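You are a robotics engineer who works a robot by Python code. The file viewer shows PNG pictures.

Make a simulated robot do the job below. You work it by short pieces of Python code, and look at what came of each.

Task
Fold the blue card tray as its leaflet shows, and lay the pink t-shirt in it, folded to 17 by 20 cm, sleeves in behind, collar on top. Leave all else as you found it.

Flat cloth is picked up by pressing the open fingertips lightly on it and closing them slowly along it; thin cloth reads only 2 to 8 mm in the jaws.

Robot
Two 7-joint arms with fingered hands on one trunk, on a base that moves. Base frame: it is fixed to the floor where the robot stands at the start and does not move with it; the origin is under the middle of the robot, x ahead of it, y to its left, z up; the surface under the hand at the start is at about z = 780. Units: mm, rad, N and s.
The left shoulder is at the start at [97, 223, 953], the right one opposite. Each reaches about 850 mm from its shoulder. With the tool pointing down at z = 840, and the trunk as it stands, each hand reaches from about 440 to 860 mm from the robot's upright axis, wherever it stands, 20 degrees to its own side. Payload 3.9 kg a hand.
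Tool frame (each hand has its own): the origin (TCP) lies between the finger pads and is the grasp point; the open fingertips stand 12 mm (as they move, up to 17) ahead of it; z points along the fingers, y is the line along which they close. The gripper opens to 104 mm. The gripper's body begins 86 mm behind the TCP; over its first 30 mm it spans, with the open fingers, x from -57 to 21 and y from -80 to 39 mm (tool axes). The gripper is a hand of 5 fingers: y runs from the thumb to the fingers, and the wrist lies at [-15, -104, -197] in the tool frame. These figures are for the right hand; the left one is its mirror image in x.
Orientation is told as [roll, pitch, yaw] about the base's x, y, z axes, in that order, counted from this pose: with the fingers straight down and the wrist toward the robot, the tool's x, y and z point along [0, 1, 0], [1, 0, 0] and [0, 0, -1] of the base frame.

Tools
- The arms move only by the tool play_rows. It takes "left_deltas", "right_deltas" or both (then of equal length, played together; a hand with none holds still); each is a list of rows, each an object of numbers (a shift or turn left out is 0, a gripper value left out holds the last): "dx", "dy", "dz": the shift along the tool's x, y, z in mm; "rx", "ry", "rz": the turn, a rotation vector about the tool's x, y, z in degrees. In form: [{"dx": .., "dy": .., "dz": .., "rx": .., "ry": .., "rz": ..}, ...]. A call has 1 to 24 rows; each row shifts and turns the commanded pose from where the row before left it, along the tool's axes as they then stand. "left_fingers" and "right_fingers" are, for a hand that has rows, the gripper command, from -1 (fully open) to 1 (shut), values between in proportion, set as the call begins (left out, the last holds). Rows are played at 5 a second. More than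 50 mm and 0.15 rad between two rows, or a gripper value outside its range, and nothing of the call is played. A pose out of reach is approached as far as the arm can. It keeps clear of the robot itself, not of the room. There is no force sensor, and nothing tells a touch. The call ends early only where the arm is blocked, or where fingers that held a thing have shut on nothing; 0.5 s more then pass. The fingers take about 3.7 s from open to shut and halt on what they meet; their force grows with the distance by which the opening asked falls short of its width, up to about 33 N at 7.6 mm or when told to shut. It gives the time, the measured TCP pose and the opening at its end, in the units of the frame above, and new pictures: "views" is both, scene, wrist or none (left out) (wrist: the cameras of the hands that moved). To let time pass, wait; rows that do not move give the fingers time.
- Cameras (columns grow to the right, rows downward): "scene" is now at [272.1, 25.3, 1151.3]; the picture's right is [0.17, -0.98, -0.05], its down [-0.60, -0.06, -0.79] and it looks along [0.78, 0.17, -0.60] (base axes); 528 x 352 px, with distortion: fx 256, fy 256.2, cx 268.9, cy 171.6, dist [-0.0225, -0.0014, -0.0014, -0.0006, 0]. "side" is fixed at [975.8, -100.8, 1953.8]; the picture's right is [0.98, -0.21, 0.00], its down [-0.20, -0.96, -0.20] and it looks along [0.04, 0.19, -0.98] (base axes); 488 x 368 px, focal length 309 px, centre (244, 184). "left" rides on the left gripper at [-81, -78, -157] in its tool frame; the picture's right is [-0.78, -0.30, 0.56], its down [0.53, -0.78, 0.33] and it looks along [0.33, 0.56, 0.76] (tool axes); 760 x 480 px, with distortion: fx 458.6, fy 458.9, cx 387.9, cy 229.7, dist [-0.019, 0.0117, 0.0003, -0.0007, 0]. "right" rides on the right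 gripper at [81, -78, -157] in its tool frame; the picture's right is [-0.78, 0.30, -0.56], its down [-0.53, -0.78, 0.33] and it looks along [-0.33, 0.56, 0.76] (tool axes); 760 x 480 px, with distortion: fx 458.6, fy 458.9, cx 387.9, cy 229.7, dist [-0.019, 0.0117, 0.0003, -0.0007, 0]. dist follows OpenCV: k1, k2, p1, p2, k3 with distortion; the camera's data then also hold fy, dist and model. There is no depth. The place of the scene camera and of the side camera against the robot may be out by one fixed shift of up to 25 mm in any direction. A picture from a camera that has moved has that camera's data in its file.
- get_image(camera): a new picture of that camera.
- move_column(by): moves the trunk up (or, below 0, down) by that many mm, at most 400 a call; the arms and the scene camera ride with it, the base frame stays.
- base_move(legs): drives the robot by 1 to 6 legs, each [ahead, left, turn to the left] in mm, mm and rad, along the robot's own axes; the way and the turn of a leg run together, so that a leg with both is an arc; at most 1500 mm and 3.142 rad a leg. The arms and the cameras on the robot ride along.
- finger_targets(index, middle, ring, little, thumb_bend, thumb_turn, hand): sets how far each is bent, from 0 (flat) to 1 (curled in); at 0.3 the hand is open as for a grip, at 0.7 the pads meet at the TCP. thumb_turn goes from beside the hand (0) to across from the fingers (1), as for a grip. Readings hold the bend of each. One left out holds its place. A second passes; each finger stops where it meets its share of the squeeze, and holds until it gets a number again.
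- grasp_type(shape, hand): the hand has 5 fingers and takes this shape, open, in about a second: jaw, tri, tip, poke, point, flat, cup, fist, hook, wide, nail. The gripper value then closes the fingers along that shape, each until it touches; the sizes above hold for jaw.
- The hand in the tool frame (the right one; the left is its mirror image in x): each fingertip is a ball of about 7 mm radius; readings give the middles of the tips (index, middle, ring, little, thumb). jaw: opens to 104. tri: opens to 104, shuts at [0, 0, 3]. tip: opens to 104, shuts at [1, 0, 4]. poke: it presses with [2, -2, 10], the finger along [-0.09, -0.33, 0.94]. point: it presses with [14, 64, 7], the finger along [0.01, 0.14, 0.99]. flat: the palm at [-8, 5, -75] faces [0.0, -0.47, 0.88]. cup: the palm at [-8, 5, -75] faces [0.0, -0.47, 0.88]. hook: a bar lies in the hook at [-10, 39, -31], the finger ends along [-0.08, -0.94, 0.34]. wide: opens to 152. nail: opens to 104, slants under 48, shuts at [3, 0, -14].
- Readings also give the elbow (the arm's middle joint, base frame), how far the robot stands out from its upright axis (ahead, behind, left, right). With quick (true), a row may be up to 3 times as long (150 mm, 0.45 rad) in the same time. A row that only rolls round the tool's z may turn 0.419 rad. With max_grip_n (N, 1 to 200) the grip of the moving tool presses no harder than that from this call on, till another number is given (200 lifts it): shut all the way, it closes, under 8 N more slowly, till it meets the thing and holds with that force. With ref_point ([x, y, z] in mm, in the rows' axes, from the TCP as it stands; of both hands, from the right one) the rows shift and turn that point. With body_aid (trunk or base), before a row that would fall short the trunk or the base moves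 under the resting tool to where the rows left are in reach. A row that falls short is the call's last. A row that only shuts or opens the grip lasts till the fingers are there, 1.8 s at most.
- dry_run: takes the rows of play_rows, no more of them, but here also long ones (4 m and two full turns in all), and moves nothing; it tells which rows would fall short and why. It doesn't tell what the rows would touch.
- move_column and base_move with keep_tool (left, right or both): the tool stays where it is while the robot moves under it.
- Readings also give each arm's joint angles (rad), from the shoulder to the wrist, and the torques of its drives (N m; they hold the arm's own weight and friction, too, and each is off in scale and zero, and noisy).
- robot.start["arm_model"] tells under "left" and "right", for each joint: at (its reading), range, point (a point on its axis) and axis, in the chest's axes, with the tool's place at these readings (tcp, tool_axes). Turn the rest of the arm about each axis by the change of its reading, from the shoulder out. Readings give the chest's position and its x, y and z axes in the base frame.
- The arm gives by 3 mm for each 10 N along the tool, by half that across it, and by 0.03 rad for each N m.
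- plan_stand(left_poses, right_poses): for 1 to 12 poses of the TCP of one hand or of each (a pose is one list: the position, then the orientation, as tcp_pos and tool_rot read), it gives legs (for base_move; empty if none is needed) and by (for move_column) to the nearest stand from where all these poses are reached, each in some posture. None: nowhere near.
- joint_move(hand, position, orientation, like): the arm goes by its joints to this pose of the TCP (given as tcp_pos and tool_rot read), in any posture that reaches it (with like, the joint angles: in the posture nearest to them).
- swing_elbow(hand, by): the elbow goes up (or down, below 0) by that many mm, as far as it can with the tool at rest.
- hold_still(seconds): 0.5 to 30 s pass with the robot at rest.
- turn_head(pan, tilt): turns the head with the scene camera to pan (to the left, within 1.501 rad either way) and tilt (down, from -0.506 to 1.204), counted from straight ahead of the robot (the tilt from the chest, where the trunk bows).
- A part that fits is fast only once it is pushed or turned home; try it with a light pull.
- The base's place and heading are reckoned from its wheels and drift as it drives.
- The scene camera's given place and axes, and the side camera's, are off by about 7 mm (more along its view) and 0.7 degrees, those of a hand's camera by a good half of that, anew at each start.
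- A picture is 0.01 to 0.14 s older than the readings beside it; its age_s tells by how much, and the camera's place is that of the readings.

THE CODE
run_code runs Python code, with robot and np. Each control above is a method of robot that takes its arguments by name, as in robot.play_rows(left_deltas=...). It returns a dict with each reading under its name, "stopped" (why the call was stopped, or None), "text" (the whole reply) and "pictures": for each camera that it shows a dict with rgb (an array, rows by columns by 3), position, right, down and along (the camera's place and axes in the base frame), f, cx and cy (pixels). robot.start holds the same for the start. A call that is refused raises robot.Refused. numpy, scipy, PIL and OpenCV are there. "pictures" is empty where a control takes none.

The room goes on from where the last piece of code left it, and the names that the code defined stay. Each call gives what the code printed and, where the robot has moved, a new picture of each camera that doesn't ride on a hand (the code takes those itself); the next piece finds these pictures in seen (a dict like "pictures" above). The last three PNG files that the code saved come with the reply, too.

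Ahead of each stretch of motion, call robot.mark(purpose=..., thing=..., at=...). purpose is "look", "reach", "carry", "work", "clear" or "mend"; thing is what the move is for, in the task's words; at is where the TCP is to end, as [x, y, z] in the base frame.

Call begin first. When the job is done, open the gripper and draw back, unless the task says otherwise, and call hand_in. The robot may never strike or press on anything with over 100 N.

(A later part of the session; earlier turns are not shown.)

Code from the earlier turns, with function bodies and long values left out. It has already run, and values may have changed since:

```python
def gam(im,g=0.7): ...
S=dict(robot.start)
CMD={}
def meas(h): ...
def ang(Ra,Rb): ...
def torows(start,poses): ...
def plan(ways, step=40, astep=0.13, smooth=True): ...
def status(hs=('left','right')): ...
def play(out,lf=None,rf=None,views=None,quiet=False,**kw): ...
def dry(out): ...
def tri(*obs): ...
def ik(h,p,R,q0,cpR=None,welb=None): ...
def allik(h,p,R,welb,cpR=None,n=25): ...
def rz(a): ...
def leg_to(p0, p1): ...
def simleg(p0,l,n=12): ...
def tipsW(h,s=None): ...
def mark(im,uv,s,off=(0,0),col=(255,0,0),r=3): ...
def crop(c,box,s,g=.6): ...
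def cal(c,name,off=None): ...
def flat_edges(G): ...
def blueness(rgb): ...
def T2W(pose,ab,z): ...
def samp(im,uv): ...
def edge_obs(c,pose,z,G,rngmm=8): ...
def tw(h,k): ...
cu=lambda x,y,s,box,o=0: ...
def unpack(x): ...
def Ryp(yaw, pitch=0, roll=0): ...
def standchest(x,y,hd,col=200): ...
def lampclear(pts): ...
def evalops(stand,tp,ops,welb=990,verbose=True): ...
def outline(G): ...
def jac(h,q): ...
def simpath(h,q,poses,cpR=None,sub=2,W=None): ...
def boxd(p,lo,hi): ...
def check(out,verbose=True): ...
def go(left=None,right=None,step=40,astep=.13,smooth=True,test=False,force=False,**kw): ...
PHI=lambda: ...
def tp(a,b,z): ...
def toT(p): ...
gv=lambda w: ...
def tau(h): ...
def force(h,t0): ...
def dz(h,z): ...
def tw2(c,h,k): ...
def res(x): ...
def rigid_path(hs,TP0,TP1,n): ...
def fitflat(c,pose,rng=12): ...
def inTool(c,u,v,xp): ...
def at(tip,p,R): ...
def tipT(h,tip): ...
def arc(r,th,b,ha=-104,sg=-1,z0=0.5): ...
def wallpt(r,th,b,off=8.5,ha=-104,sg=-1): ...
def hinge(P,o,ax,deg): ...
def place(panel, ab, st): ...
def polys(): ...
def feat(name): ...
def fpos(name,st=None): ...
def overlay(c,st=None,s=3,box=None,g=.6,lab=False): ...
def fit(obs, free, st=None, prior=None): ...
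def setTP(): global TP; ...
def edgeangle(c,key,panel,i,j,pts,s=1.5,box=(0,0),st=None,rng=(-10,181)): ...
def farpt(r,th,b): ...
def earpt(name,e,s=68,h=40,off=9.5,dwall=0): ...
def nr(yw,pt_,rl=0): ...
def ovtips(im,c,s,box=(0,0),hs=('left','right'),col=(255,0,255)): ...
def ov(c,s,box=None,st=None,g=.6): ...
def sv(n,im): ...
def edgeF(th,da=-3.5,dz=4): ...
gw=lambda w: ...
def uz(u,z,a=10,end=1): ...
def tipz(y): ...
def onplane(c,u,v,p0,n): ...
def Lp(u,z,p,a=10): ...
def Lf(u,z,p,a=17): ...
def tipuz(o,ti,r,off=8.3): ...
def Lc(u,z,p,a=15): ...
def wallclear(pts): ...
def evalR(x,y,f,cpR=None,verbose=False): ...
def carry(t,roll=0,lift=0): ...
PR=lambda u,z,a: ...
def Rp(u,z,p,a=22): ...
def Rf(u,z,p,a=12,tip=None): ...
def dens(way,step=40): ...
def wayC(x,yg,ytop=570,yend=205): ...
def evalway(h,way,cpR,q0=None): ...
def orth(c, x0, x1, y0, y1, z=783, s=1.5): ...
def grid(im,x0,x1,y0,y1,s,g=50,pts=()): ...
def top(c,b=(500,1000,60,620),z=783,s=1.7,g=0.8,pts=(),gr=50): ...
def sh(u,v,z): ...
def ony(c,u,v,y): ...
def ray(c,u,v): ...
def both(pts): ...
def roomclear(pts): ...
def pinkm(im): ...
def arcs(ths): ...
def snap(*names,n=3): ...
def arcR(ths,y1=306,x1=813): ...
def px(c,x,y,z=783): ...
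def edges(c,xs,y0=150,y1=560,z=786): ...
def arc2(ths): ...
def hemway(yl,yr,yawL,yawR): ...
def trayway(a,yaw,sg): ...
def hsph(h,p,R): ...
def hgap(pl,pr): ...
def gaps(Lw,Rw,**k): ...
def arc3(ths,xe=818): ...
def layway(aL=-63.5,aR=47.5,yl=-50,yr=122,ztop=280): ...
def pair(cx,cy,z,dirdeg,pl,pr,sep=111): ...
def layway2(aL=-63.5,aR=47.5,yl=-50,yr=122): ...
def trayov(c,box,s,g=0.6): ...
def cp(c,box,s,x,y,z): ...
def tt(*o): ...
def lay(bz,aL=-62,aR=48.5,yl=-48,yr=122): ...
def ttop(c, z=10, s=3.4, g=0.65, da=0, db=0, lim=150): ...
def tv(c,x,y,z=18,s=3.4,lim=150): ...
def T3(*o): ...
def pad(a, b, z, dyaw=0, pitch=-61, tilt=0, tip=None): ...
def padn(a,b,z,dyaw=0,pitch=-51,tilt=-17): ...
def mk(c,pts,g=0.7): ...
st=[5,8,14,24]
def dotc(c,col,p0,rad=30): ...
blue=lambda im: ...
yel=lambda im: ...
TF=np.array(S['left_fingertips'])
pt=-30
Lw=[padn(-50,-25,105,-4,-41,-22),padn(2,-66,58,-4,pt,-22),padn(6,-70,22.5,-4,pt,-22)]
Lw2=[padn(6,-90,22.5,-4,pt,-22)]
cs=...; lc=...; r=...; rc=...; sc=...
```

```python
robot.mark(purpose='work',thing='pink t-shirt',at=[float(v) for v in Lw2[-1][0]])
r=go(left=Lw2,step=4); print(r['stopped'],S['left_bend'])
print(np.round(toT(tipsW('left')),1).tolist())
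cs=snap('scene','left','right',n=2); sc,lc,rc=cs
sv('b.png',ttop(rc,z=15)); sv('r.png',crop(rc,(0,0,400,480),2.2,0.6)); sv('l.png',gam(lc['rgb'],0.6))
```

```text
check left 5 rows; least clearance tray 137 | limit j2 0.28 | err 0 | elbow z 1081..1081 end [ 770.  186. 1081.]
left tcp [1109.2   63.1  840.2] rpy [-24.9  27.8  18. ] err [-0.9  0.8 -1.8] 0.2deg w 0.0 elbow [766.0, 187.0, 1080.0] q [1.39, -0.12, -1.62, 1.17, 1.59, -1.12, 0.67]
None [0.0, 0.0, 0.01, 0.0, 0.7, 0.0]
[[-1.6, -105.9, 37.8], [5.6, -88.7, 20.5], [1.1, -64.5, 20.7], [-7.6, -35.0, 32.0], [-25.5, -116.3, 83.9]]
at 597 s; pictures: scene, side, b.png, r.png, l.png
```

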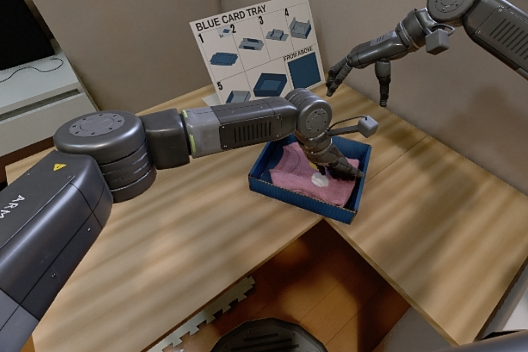

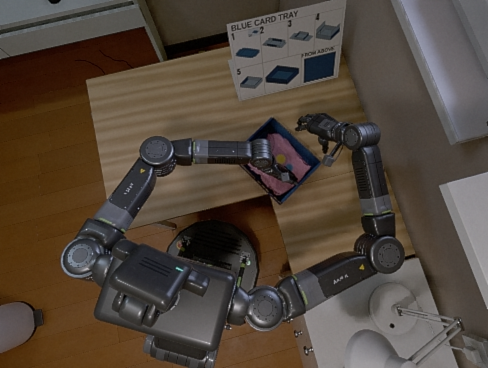

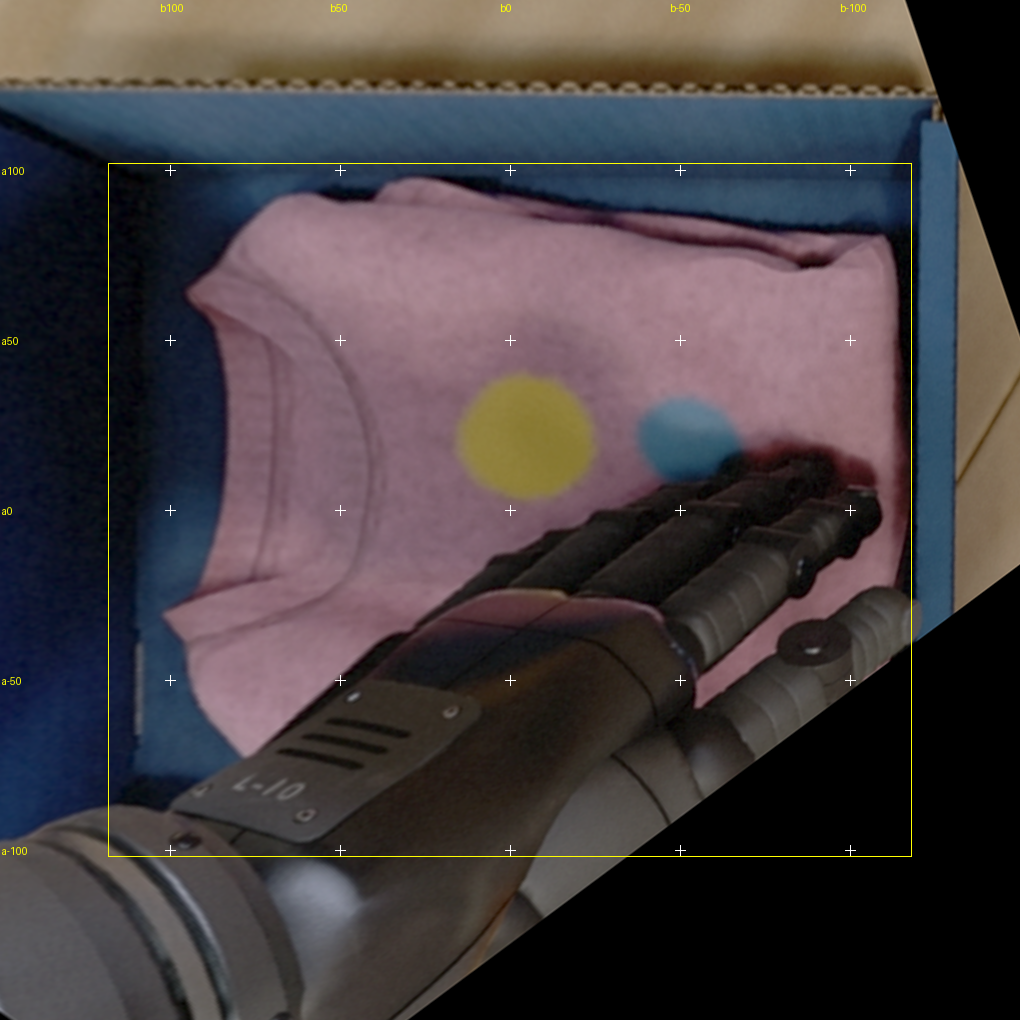

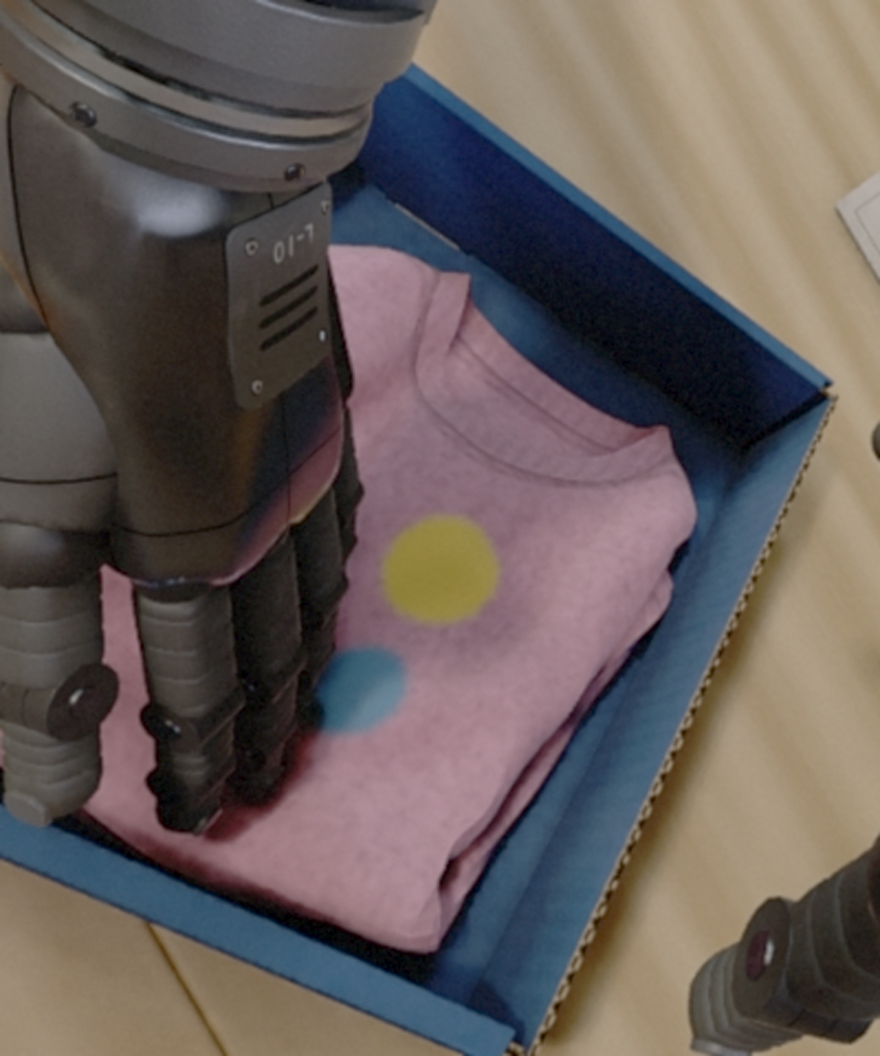

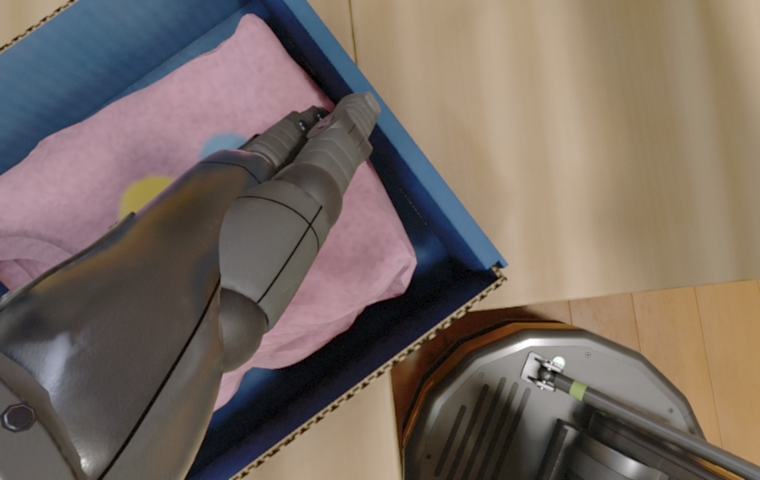

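```python
Lw=[padn(6,-88,33,-4,pt,-22),padn(5,-70,34,-4,pt,-22),padn(5,-66,17,-4,pt,-22)]
robot.mark(purpose='mend',thing='pink t-shirt',at=[float(v) for v in Lw[-1][0]])
tq0=np.array(S['left_joint torques'])
r=go(left=Lw,step=[11,12,6]); print(r['stopped'],S['left_bend'],S['left_fingertips'])
print(np.round(toT(tipsW('left')),1).tolist()); print(tq0,S['left_joint torques'])
cs=snap('scene','left','right',n=2); sc,lc,rc=cs
sv('b.png',ttop(rc,z=15)); sv('r.png',crop(rc,(0,0,400,480),2.2,0.6))
```

```text
check left 6 rows; least clearance tray 132 | limit j2 0.29 | err 0 | elbow z 1078..1087 end [ 755.  195. 1078.]
left tcp [1095.3   82.1  835.7] rpy [-24.9  27.6  17.9] err [-0.5  0.5 -0.8] 0.1deg w 0.0 elbow [751.0, 196.0, 1076.0] q [1.38, -0.07, -1.61, 1.19, 1.58, -1.13, 0.64]
None [0.0, 0.0, 0.01, 0.0, 0.7, 0.0] [[-12.0, 96.2, -24.2], [10.5, 106.3, -19.5], [31.9, 96.6, -24.2], [55.5, 76.4, -36.8], [-40.3, 57.0, -45.7]]
[[-2.5, -82.6, 33.6], [5.2, -65.7, 16.8], [0.8, -42.1, 17.1], [-8.3, -11.6, 27.7], [-26.5, -92.9, 79.6]]
[11.8 -2.2  4.6  1.8 -0.   0.5  0.1] [11.81, -2.08, 4.25, 1.24, -0.09, 0.39, 0.1]
at 600 s; pictures: scene, side, b.png, r.png
```

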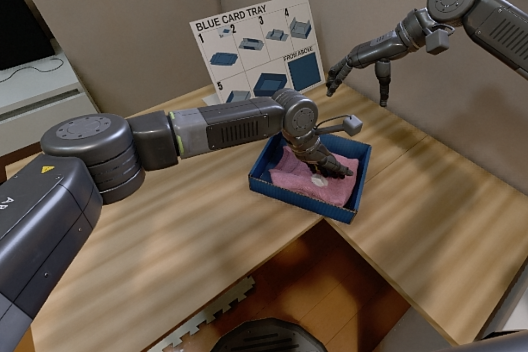

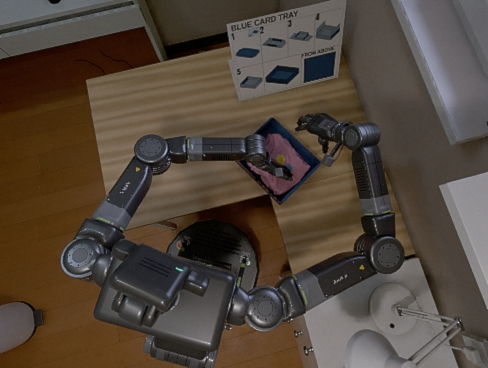

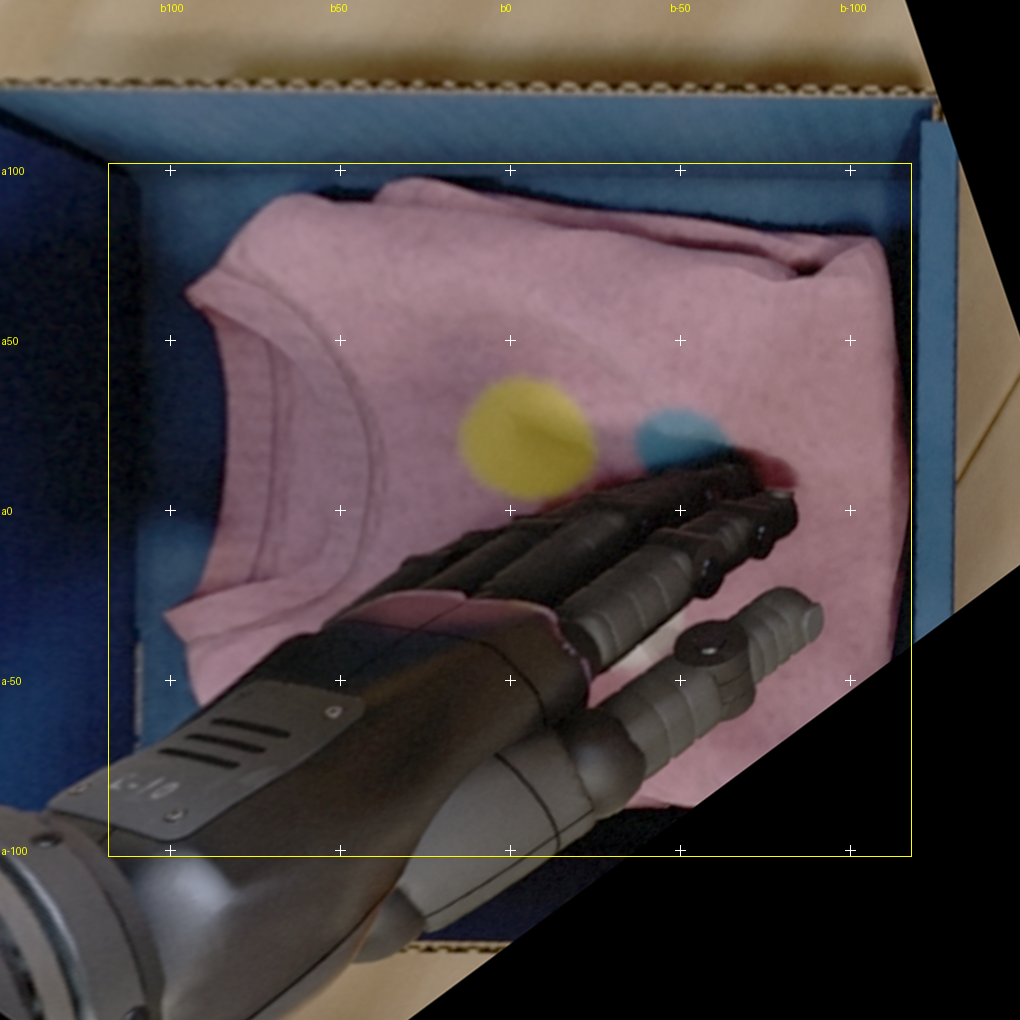

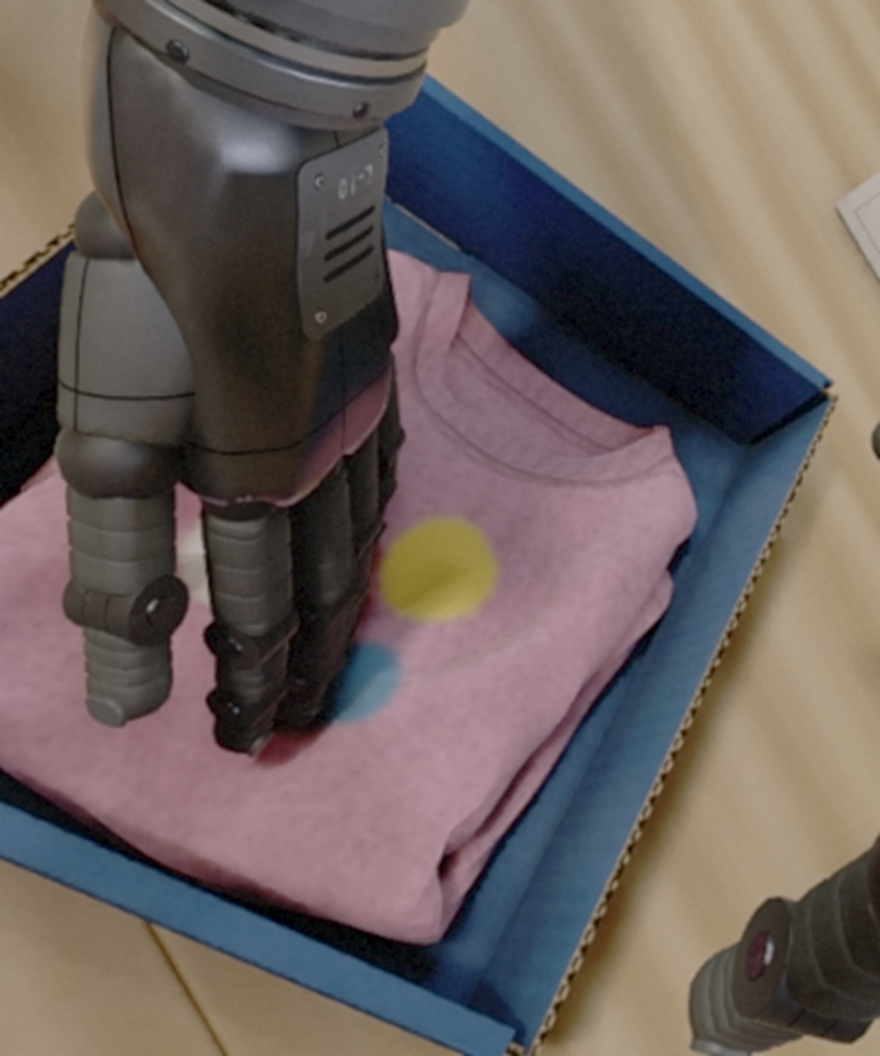

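```python
Lw2=[padn(5,-86,16.5,-4,pt,-22)]
robot.mark(purpose='work',thing='pink t-shirt',at=[float(v) for v in Lw2[-1][0]])
r=go(left=Lw2,step=4); print(r['stopped'],S['left_bend'])
print(np.round(toT(tipsW('left')),1).tolist())
cs=snap('scene','left','right',n=2); sc,lc,rc=cs
sv('b.png',ttop(rc,z=15)); sv('r.png',crop(rc,(0,0,400,480),2.2,0.6)); sv('l.png',gam(lc['rgb'],0.6))
```

```text
check left 6 rows; least clearance tray 131 | limit j2 0.29 | err 0 | elbow z 1075..1075 end [ 766.  186. 1075.]
left tcp [1106.4   65.3  835.2] rpy [-24.8  27.7  18. ] err [-0.6  0.2 -0.8] 0.2deg w 0.0 elbow [763.0, 188.0, 1075.0] q [1.37, -0.12, -1.61, 1.18, 1.57, -1.13, 0.67]
None [0.0, 0.0, 0.0, 0.0, 0.7, 0.0]
[[-2.7, -102.6, 33.0], [4.9, -85.6, 16.2], [0.6, -62.2, 15.5], [-8.6, -31.6, 27.3], [-26.6, -113.0, 79.0]]
at 603 s; pictures: scene, side, b.png, r.png, l.png
```

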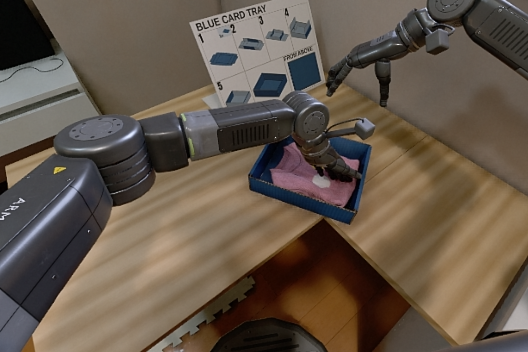

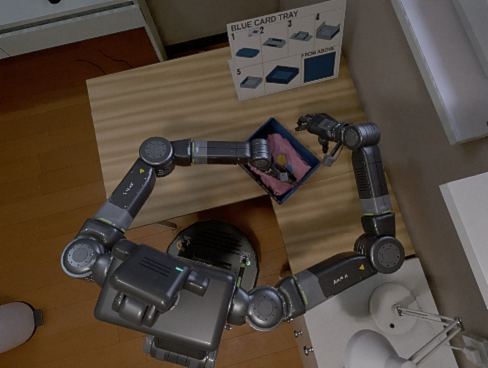

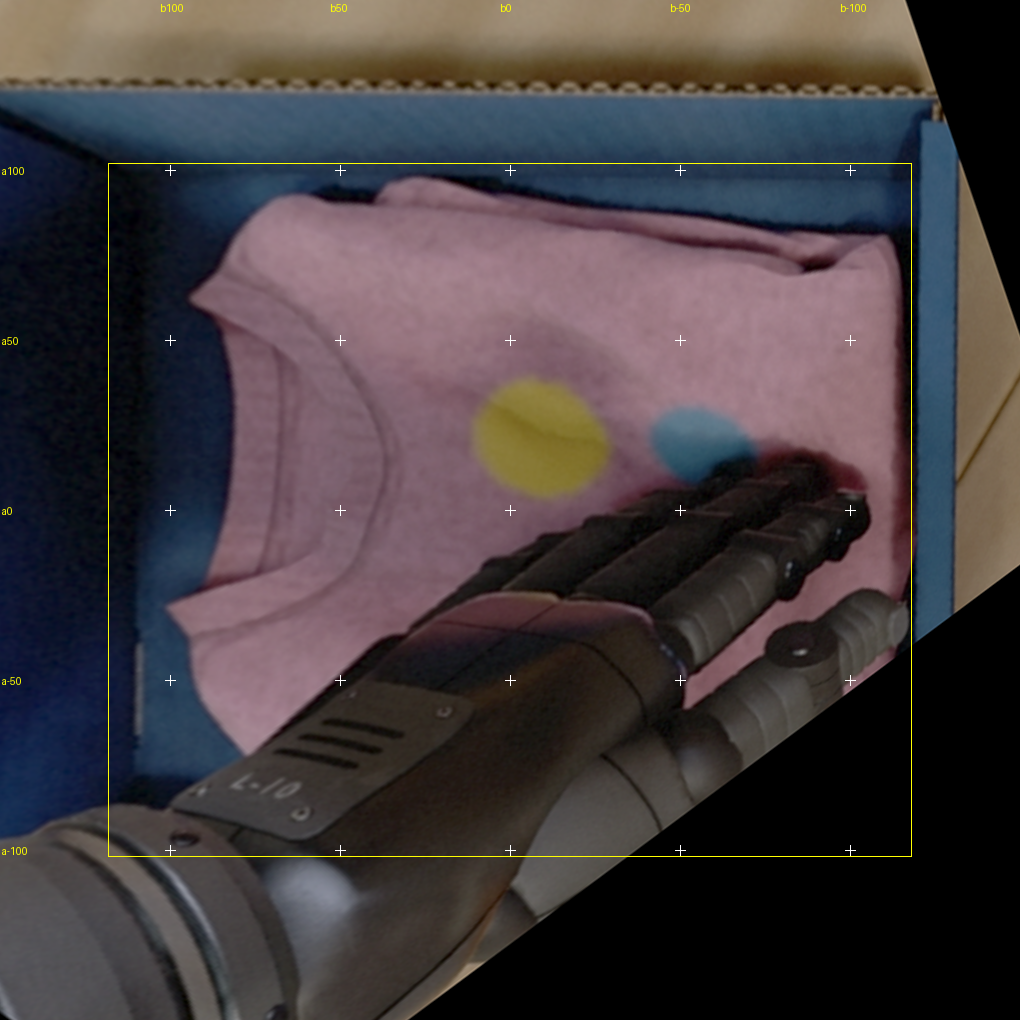

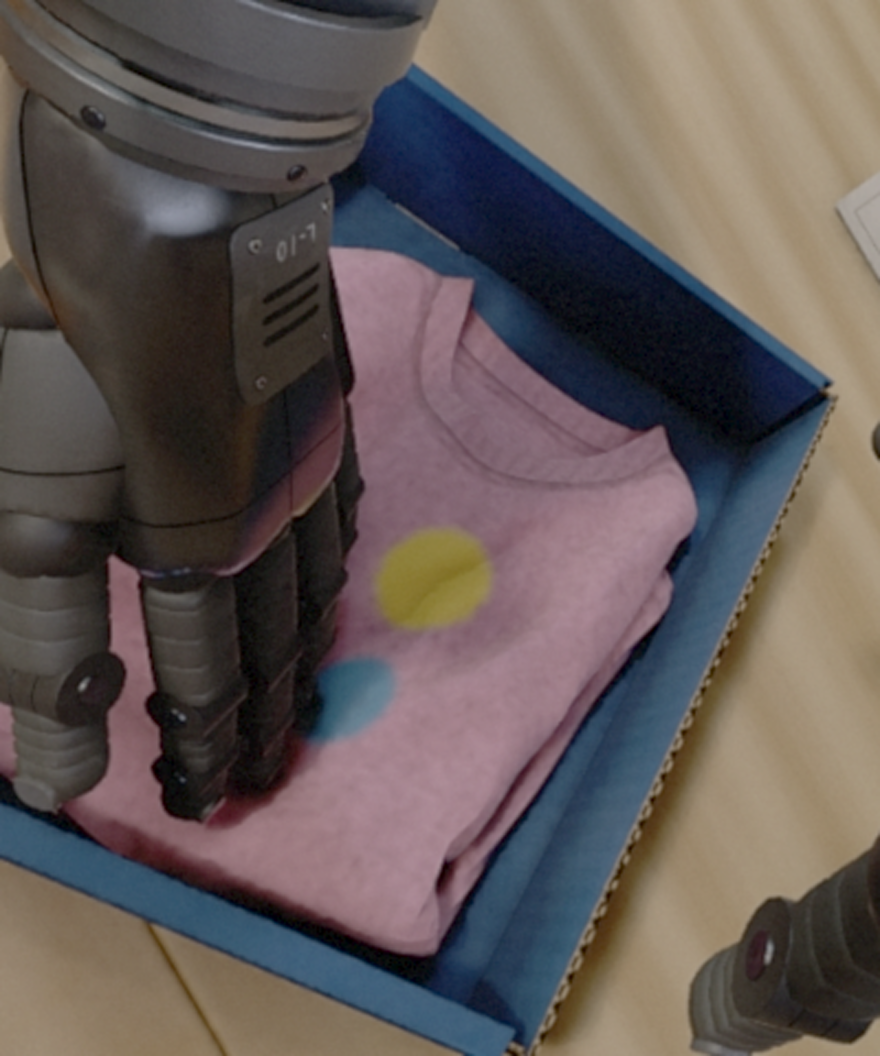

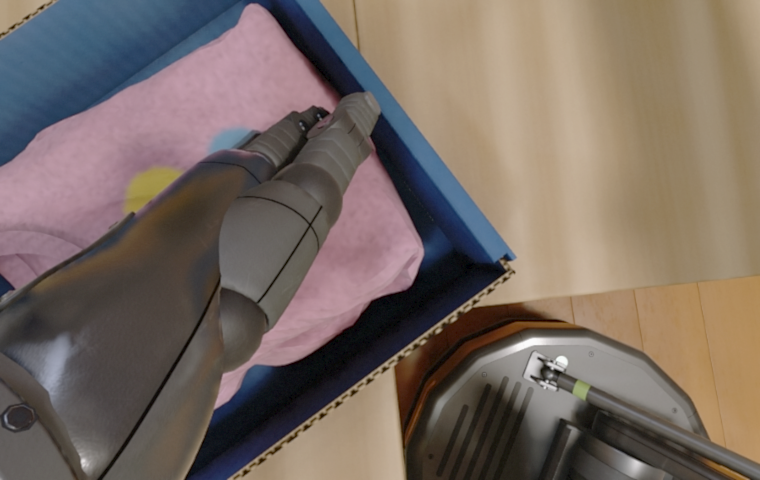

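```python
Lw2=[padn(5,-86,13,-4,pt,-22),padn(5,-96,13,-4,pt,-22)]
robot.mark(purpose='work',thing='pink t-shirt',at=[float(v) for v in Lw2[-1][0]])
r=go(left=Lw2,step=[3.6,3.4],smooth=False); print(r['stopped'],S['left_bend'],S['left_joint torques'])
print(np.round(toT(tipsW('left')),1).tolist())
cs=snap('scene','left','right',n=2); sc,lc,rc=cs
sv('b.png',ttop(rc,z=15)); sv('r.png',crop(rc,(0,0,400,480),2.2,0.6)); sv('l.png',gam(lc['rgb'],0.6))
```

```text
check left 4 rows; least clearance tray 128 | limit j2 0.26 | err 0 | elbow z 1073..1073 end [ 772.  181. 1073.]
left tcp [1112.9   57.7  831.8] rpy [-24.7  27.4  18.2] err [ 0.3  0.9 -0.7] 0.4deg w 0.0 elbow [770.0, 183.0, 1077.0] q [1.38, -0.14, -1.64, 1.16, 1.57, -1.1, 0.68]
None [0.0, 0.01, 0.0, 0.0, 0.7, 0.0] [10.9, -3.03, 4.24, 1.76, 0.24, 0.35, 0.03]
[[-1.4, -112.3, 30.1], [6.3, -95.2, 13.3], [4.6, -70.5, 13.0], [-7.5, -41.3, 24.4], [-25.5, -122.8, 76.0]]
at 606 s; pictures: scene, side, b.png, r.png, l.png
```

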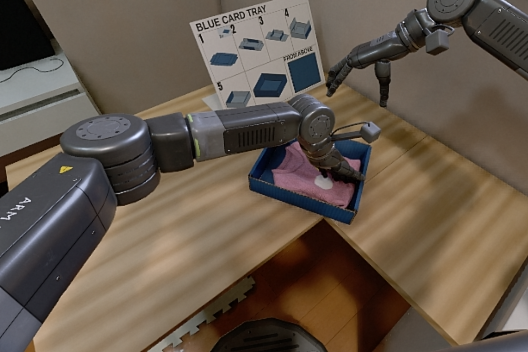

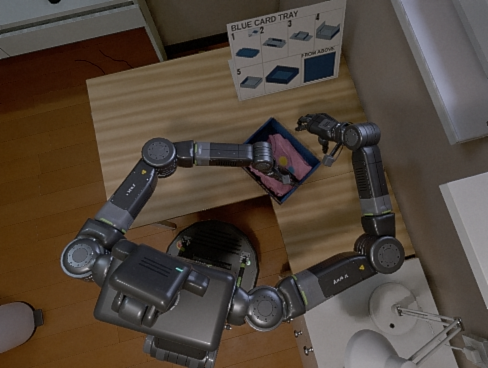

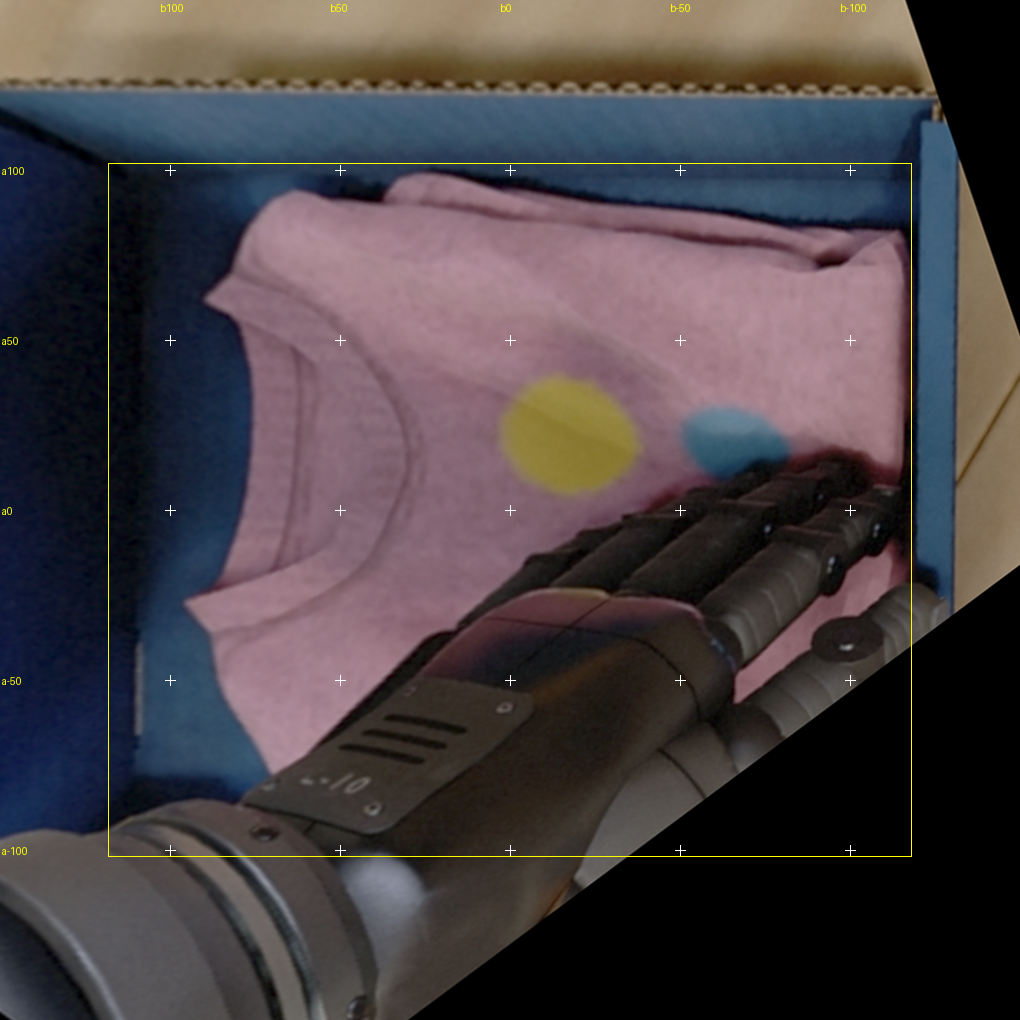

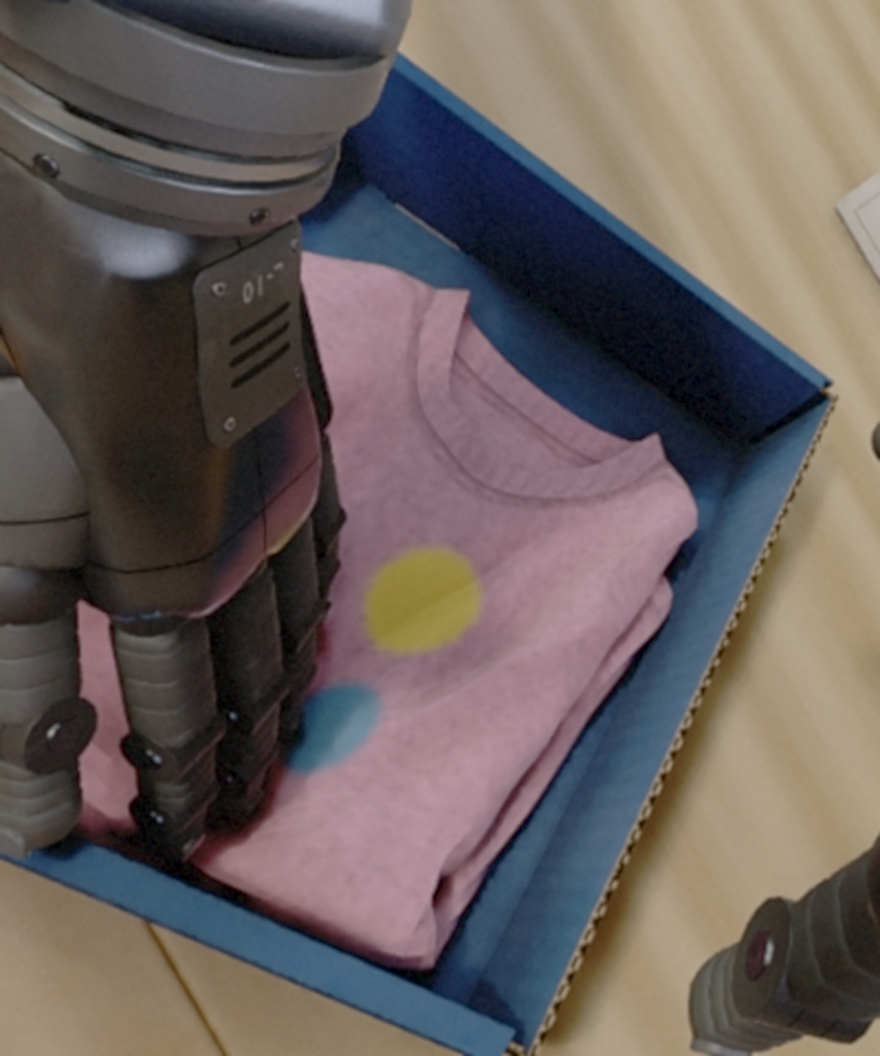

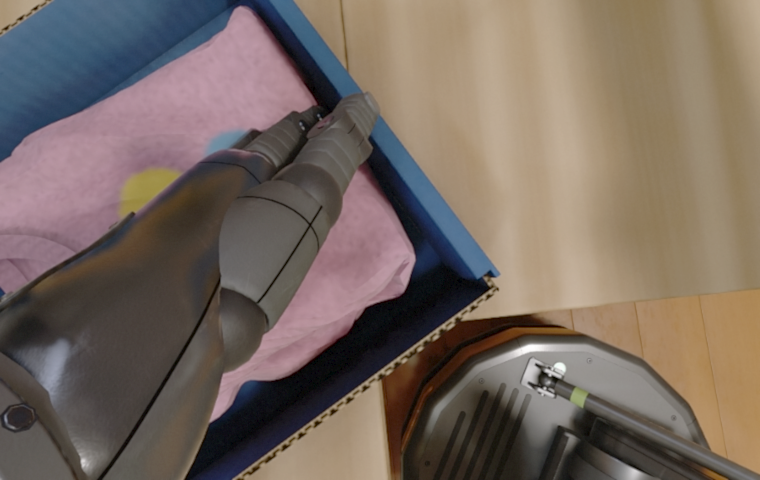

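```python
Lw=[padn(5,-93,31,-4,pt,-22),padn(5,-76,33,-4,pt,-22),padn(5,-72,12.8,-4,pt,-22)]
Lw2=[padn(5,-88,12.8,-4,pt,-22)]
robot.mark(purpose='work',thing='pink t-shirt',at=[float(v) for v in Lw2[-1][0]])
r=go(left=Lw,step=[10,12,7]); print(r['stopped'])
c1=snap('right',n=1)[0]
if r['stopped'] is None:
    r=go(left=Lw2,step=3.3); print(r['stopped'],S['left_bend'],S['left_joint torques'])
print(np.round(toT(tipsW('left')),1).tolist())
cs=snap('scene','left','right',n=2); sc,lc,rc=cs
sv('a.png',ttop(c1,z=15)); sv('b.png',ttop(rc,z=15)); sv('l.png',gam(lc['rgb'],0.6))
```

```text
check left 7 rows; least clearance tray 128 | limit j2 0.27 | err 0 | elbow z 1076..1087 end [ 758.  191. 1076.]
left tcp [1099.2   76.8  832.9] rpy [-24.8  27.2  18. ] err [0.  0.1 0.6] 0.4deg w 0.0 elbow [755.0, 193.0, 1074.0] q [1.37, -0.09, -1.61, 1.18, 1.57, -1.12, 0.64]
None
 check left 5 rows; least clearance tray 127 | limit j2 0.28 | err 0 | elbow z 1074..1074 end [ 768.  183. 1074.]
left tcp [1108.2   64.3  831.7] rpy [-24.7  27.5  18.2] err [ 0.1  0.9 -0.6] 0.4deg w 0.0 elbow [765.0, 186.0, 1073.0] q [1.36, -0.12, -1.62, 1.17, 1.56, -1.12, 0.67]
None [0.0, 0.0, 0.0, 0.0, 0.7, 0.0] [11.23, -3.36, 4.44, 2.61, 0.2, 0.34, 0.1]
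[[-1.6, -104.1, 29.8], [5.9, -86.8, 13.7], [5.1, -62.4, 14.3], [-7.7, -33.2, 24.1], [-25.7, -114.7, 75.7]]
at 611 s; pictures: scene, side, a.png, b.png, l.png
```

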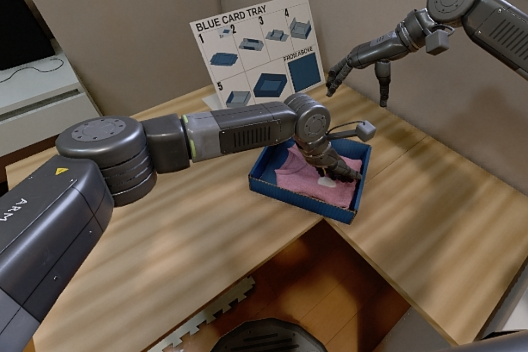

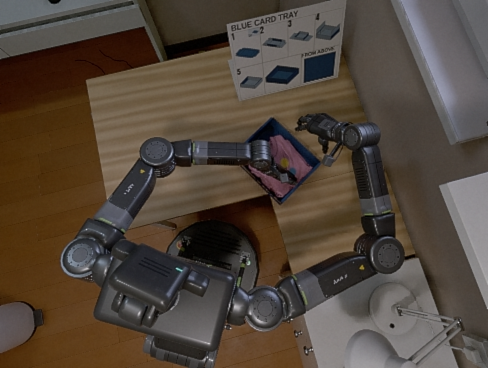

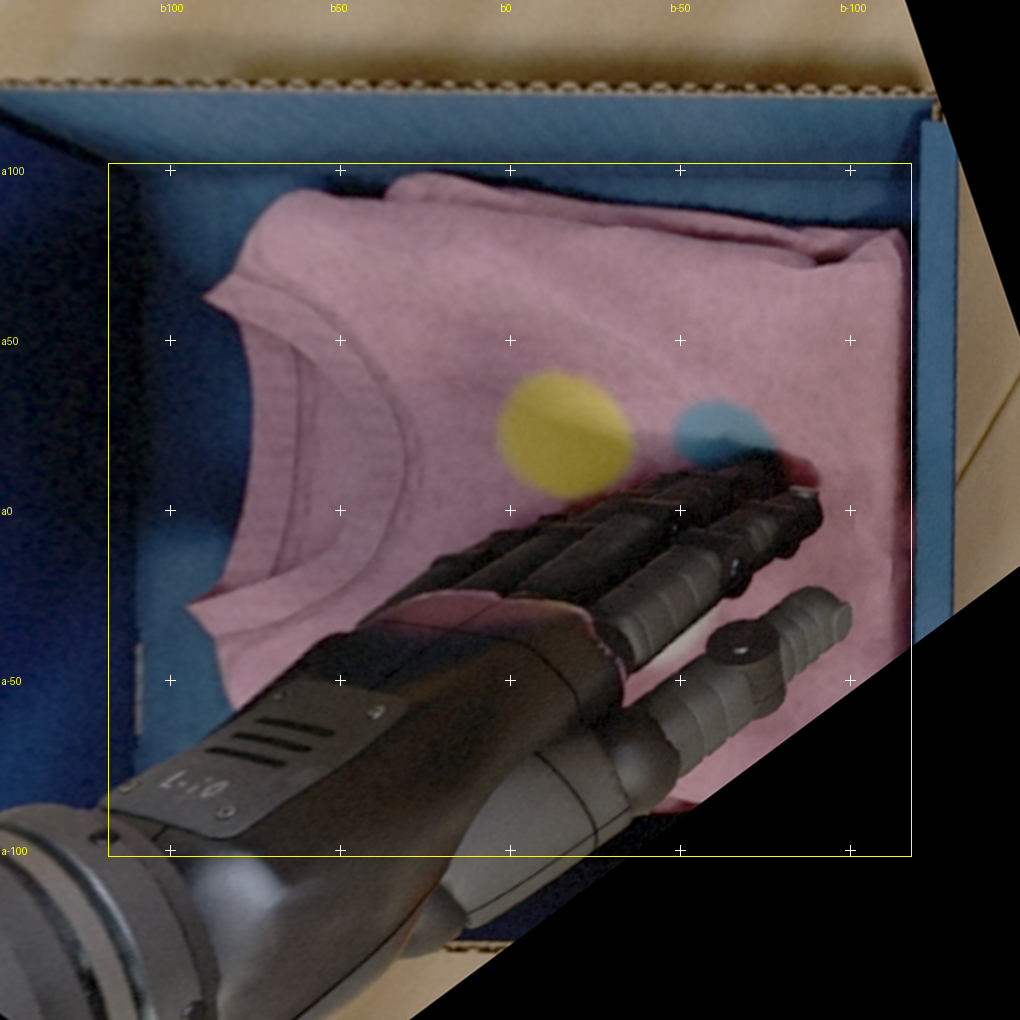

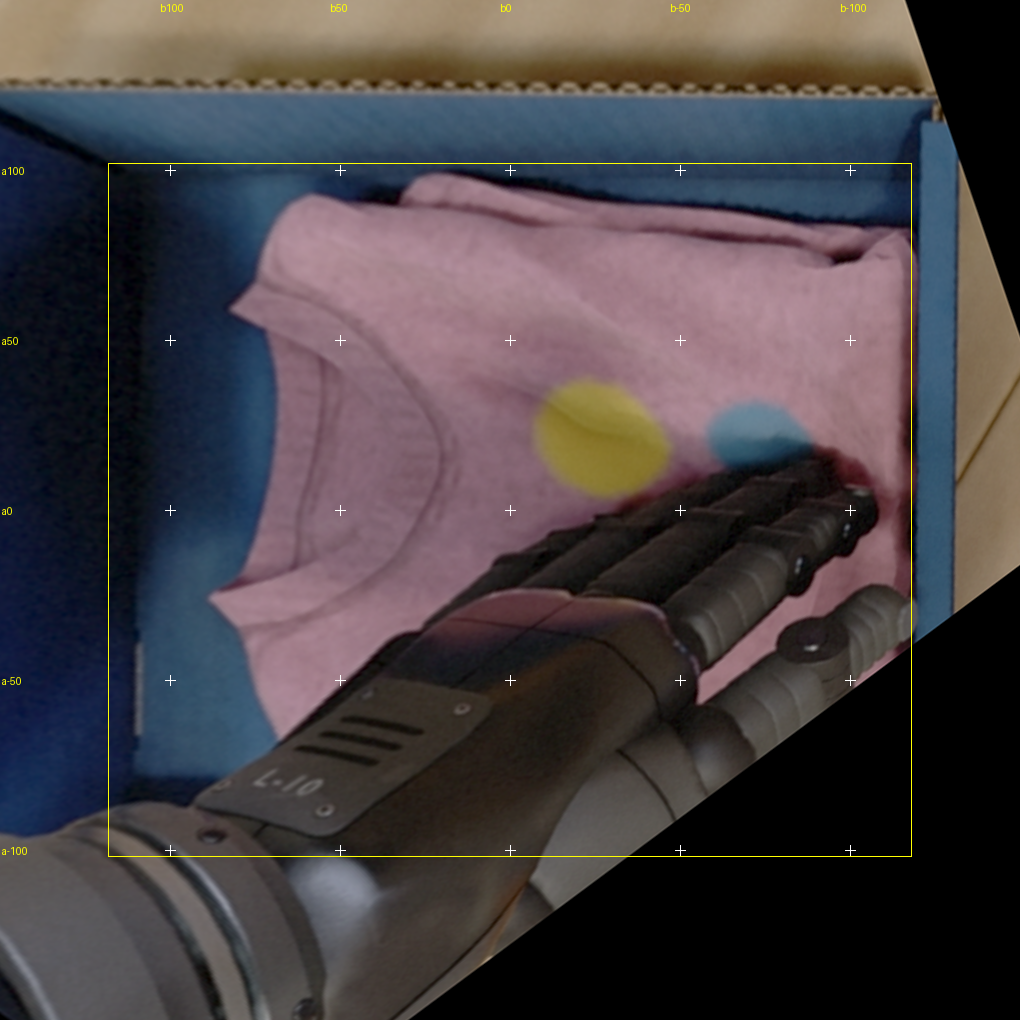

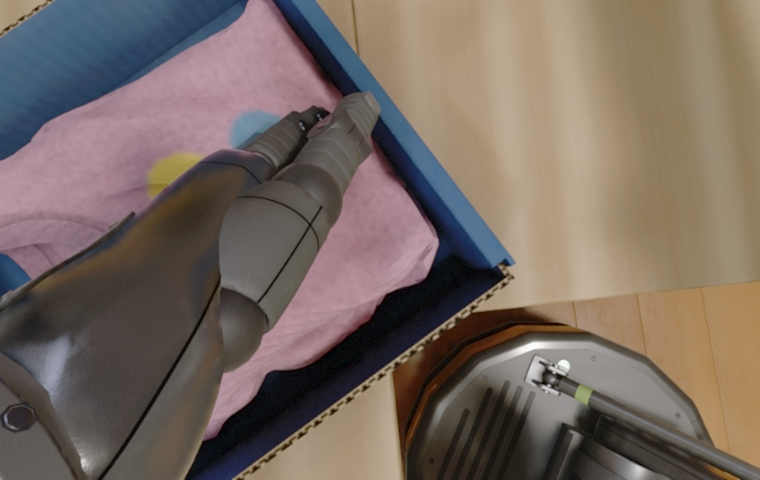

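```python
Lw=[padn(5,-88,30,-4,pt,-22),padn(0,-82,75,-4,pt,-22),padn(-60,-20,150,-8,-33,-22),padn(-150,110,190,-16,-30,-20)]
st=[8,18,35,40]
out=plan({'left':Lw},st,.13,True); print(min(int(hgap(q,CMD['right'])) for q in out['left']))
r=go(left=Lw,step=st,test=True); print(r['text'][:30])
if 'every row' in r['text']:
    robot.mark(purpose='clear',thing='pink t-shirt',at=[float(v) for v in Lw[-1][0]])
    r=go(left=Lw,step=st); print(r['stopped'])
    cs=snap('scene','left','right','side',n=4); sc,lc,rc,sd=cs
    sv('b.png',ttop(rc,z=15)); sv('r.png',crop(rc,(0,0,400,480),2.2,0.6)); sv('l.png',gam(lc['rgb'],0.65))
```

```text
75
 check left 15 rows; least clearance tray 131 | limit j2 0.28 | err 0 | elbow z 1074..1156 end [ 544.  254. 1155.]
dry: every row is in reach
left fingertips at the last pose, as now bent (base frame): [[958.0, 169.0, 988.0], [959.0, 188.0, 972.0], [947.0, 209.0, 971.0], [926.0, 232.0, 985.0], [941.0, 149.0, 1034.0]]
every row is in reach
left fin
 check left 15 rows; least clearance tray 131 | limit j2 0.28 | err 0 | elbow z 1074..1156 end [ 544.  254. 1155.]
left tcp [ 860.8  158.2 1008.4] rpy [-22.5  28.    7.2] err [-0.4 -0.7 -1.2] 0.3deg w 0.0 elbow [542.0, 257.0, 1157.0] q [1.61, 0.61, -1.37, 1.84, 1.87, -1.5, 0.46]
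None
at 620 s; pictures: scene, side, b.png, r.png, l.png
```

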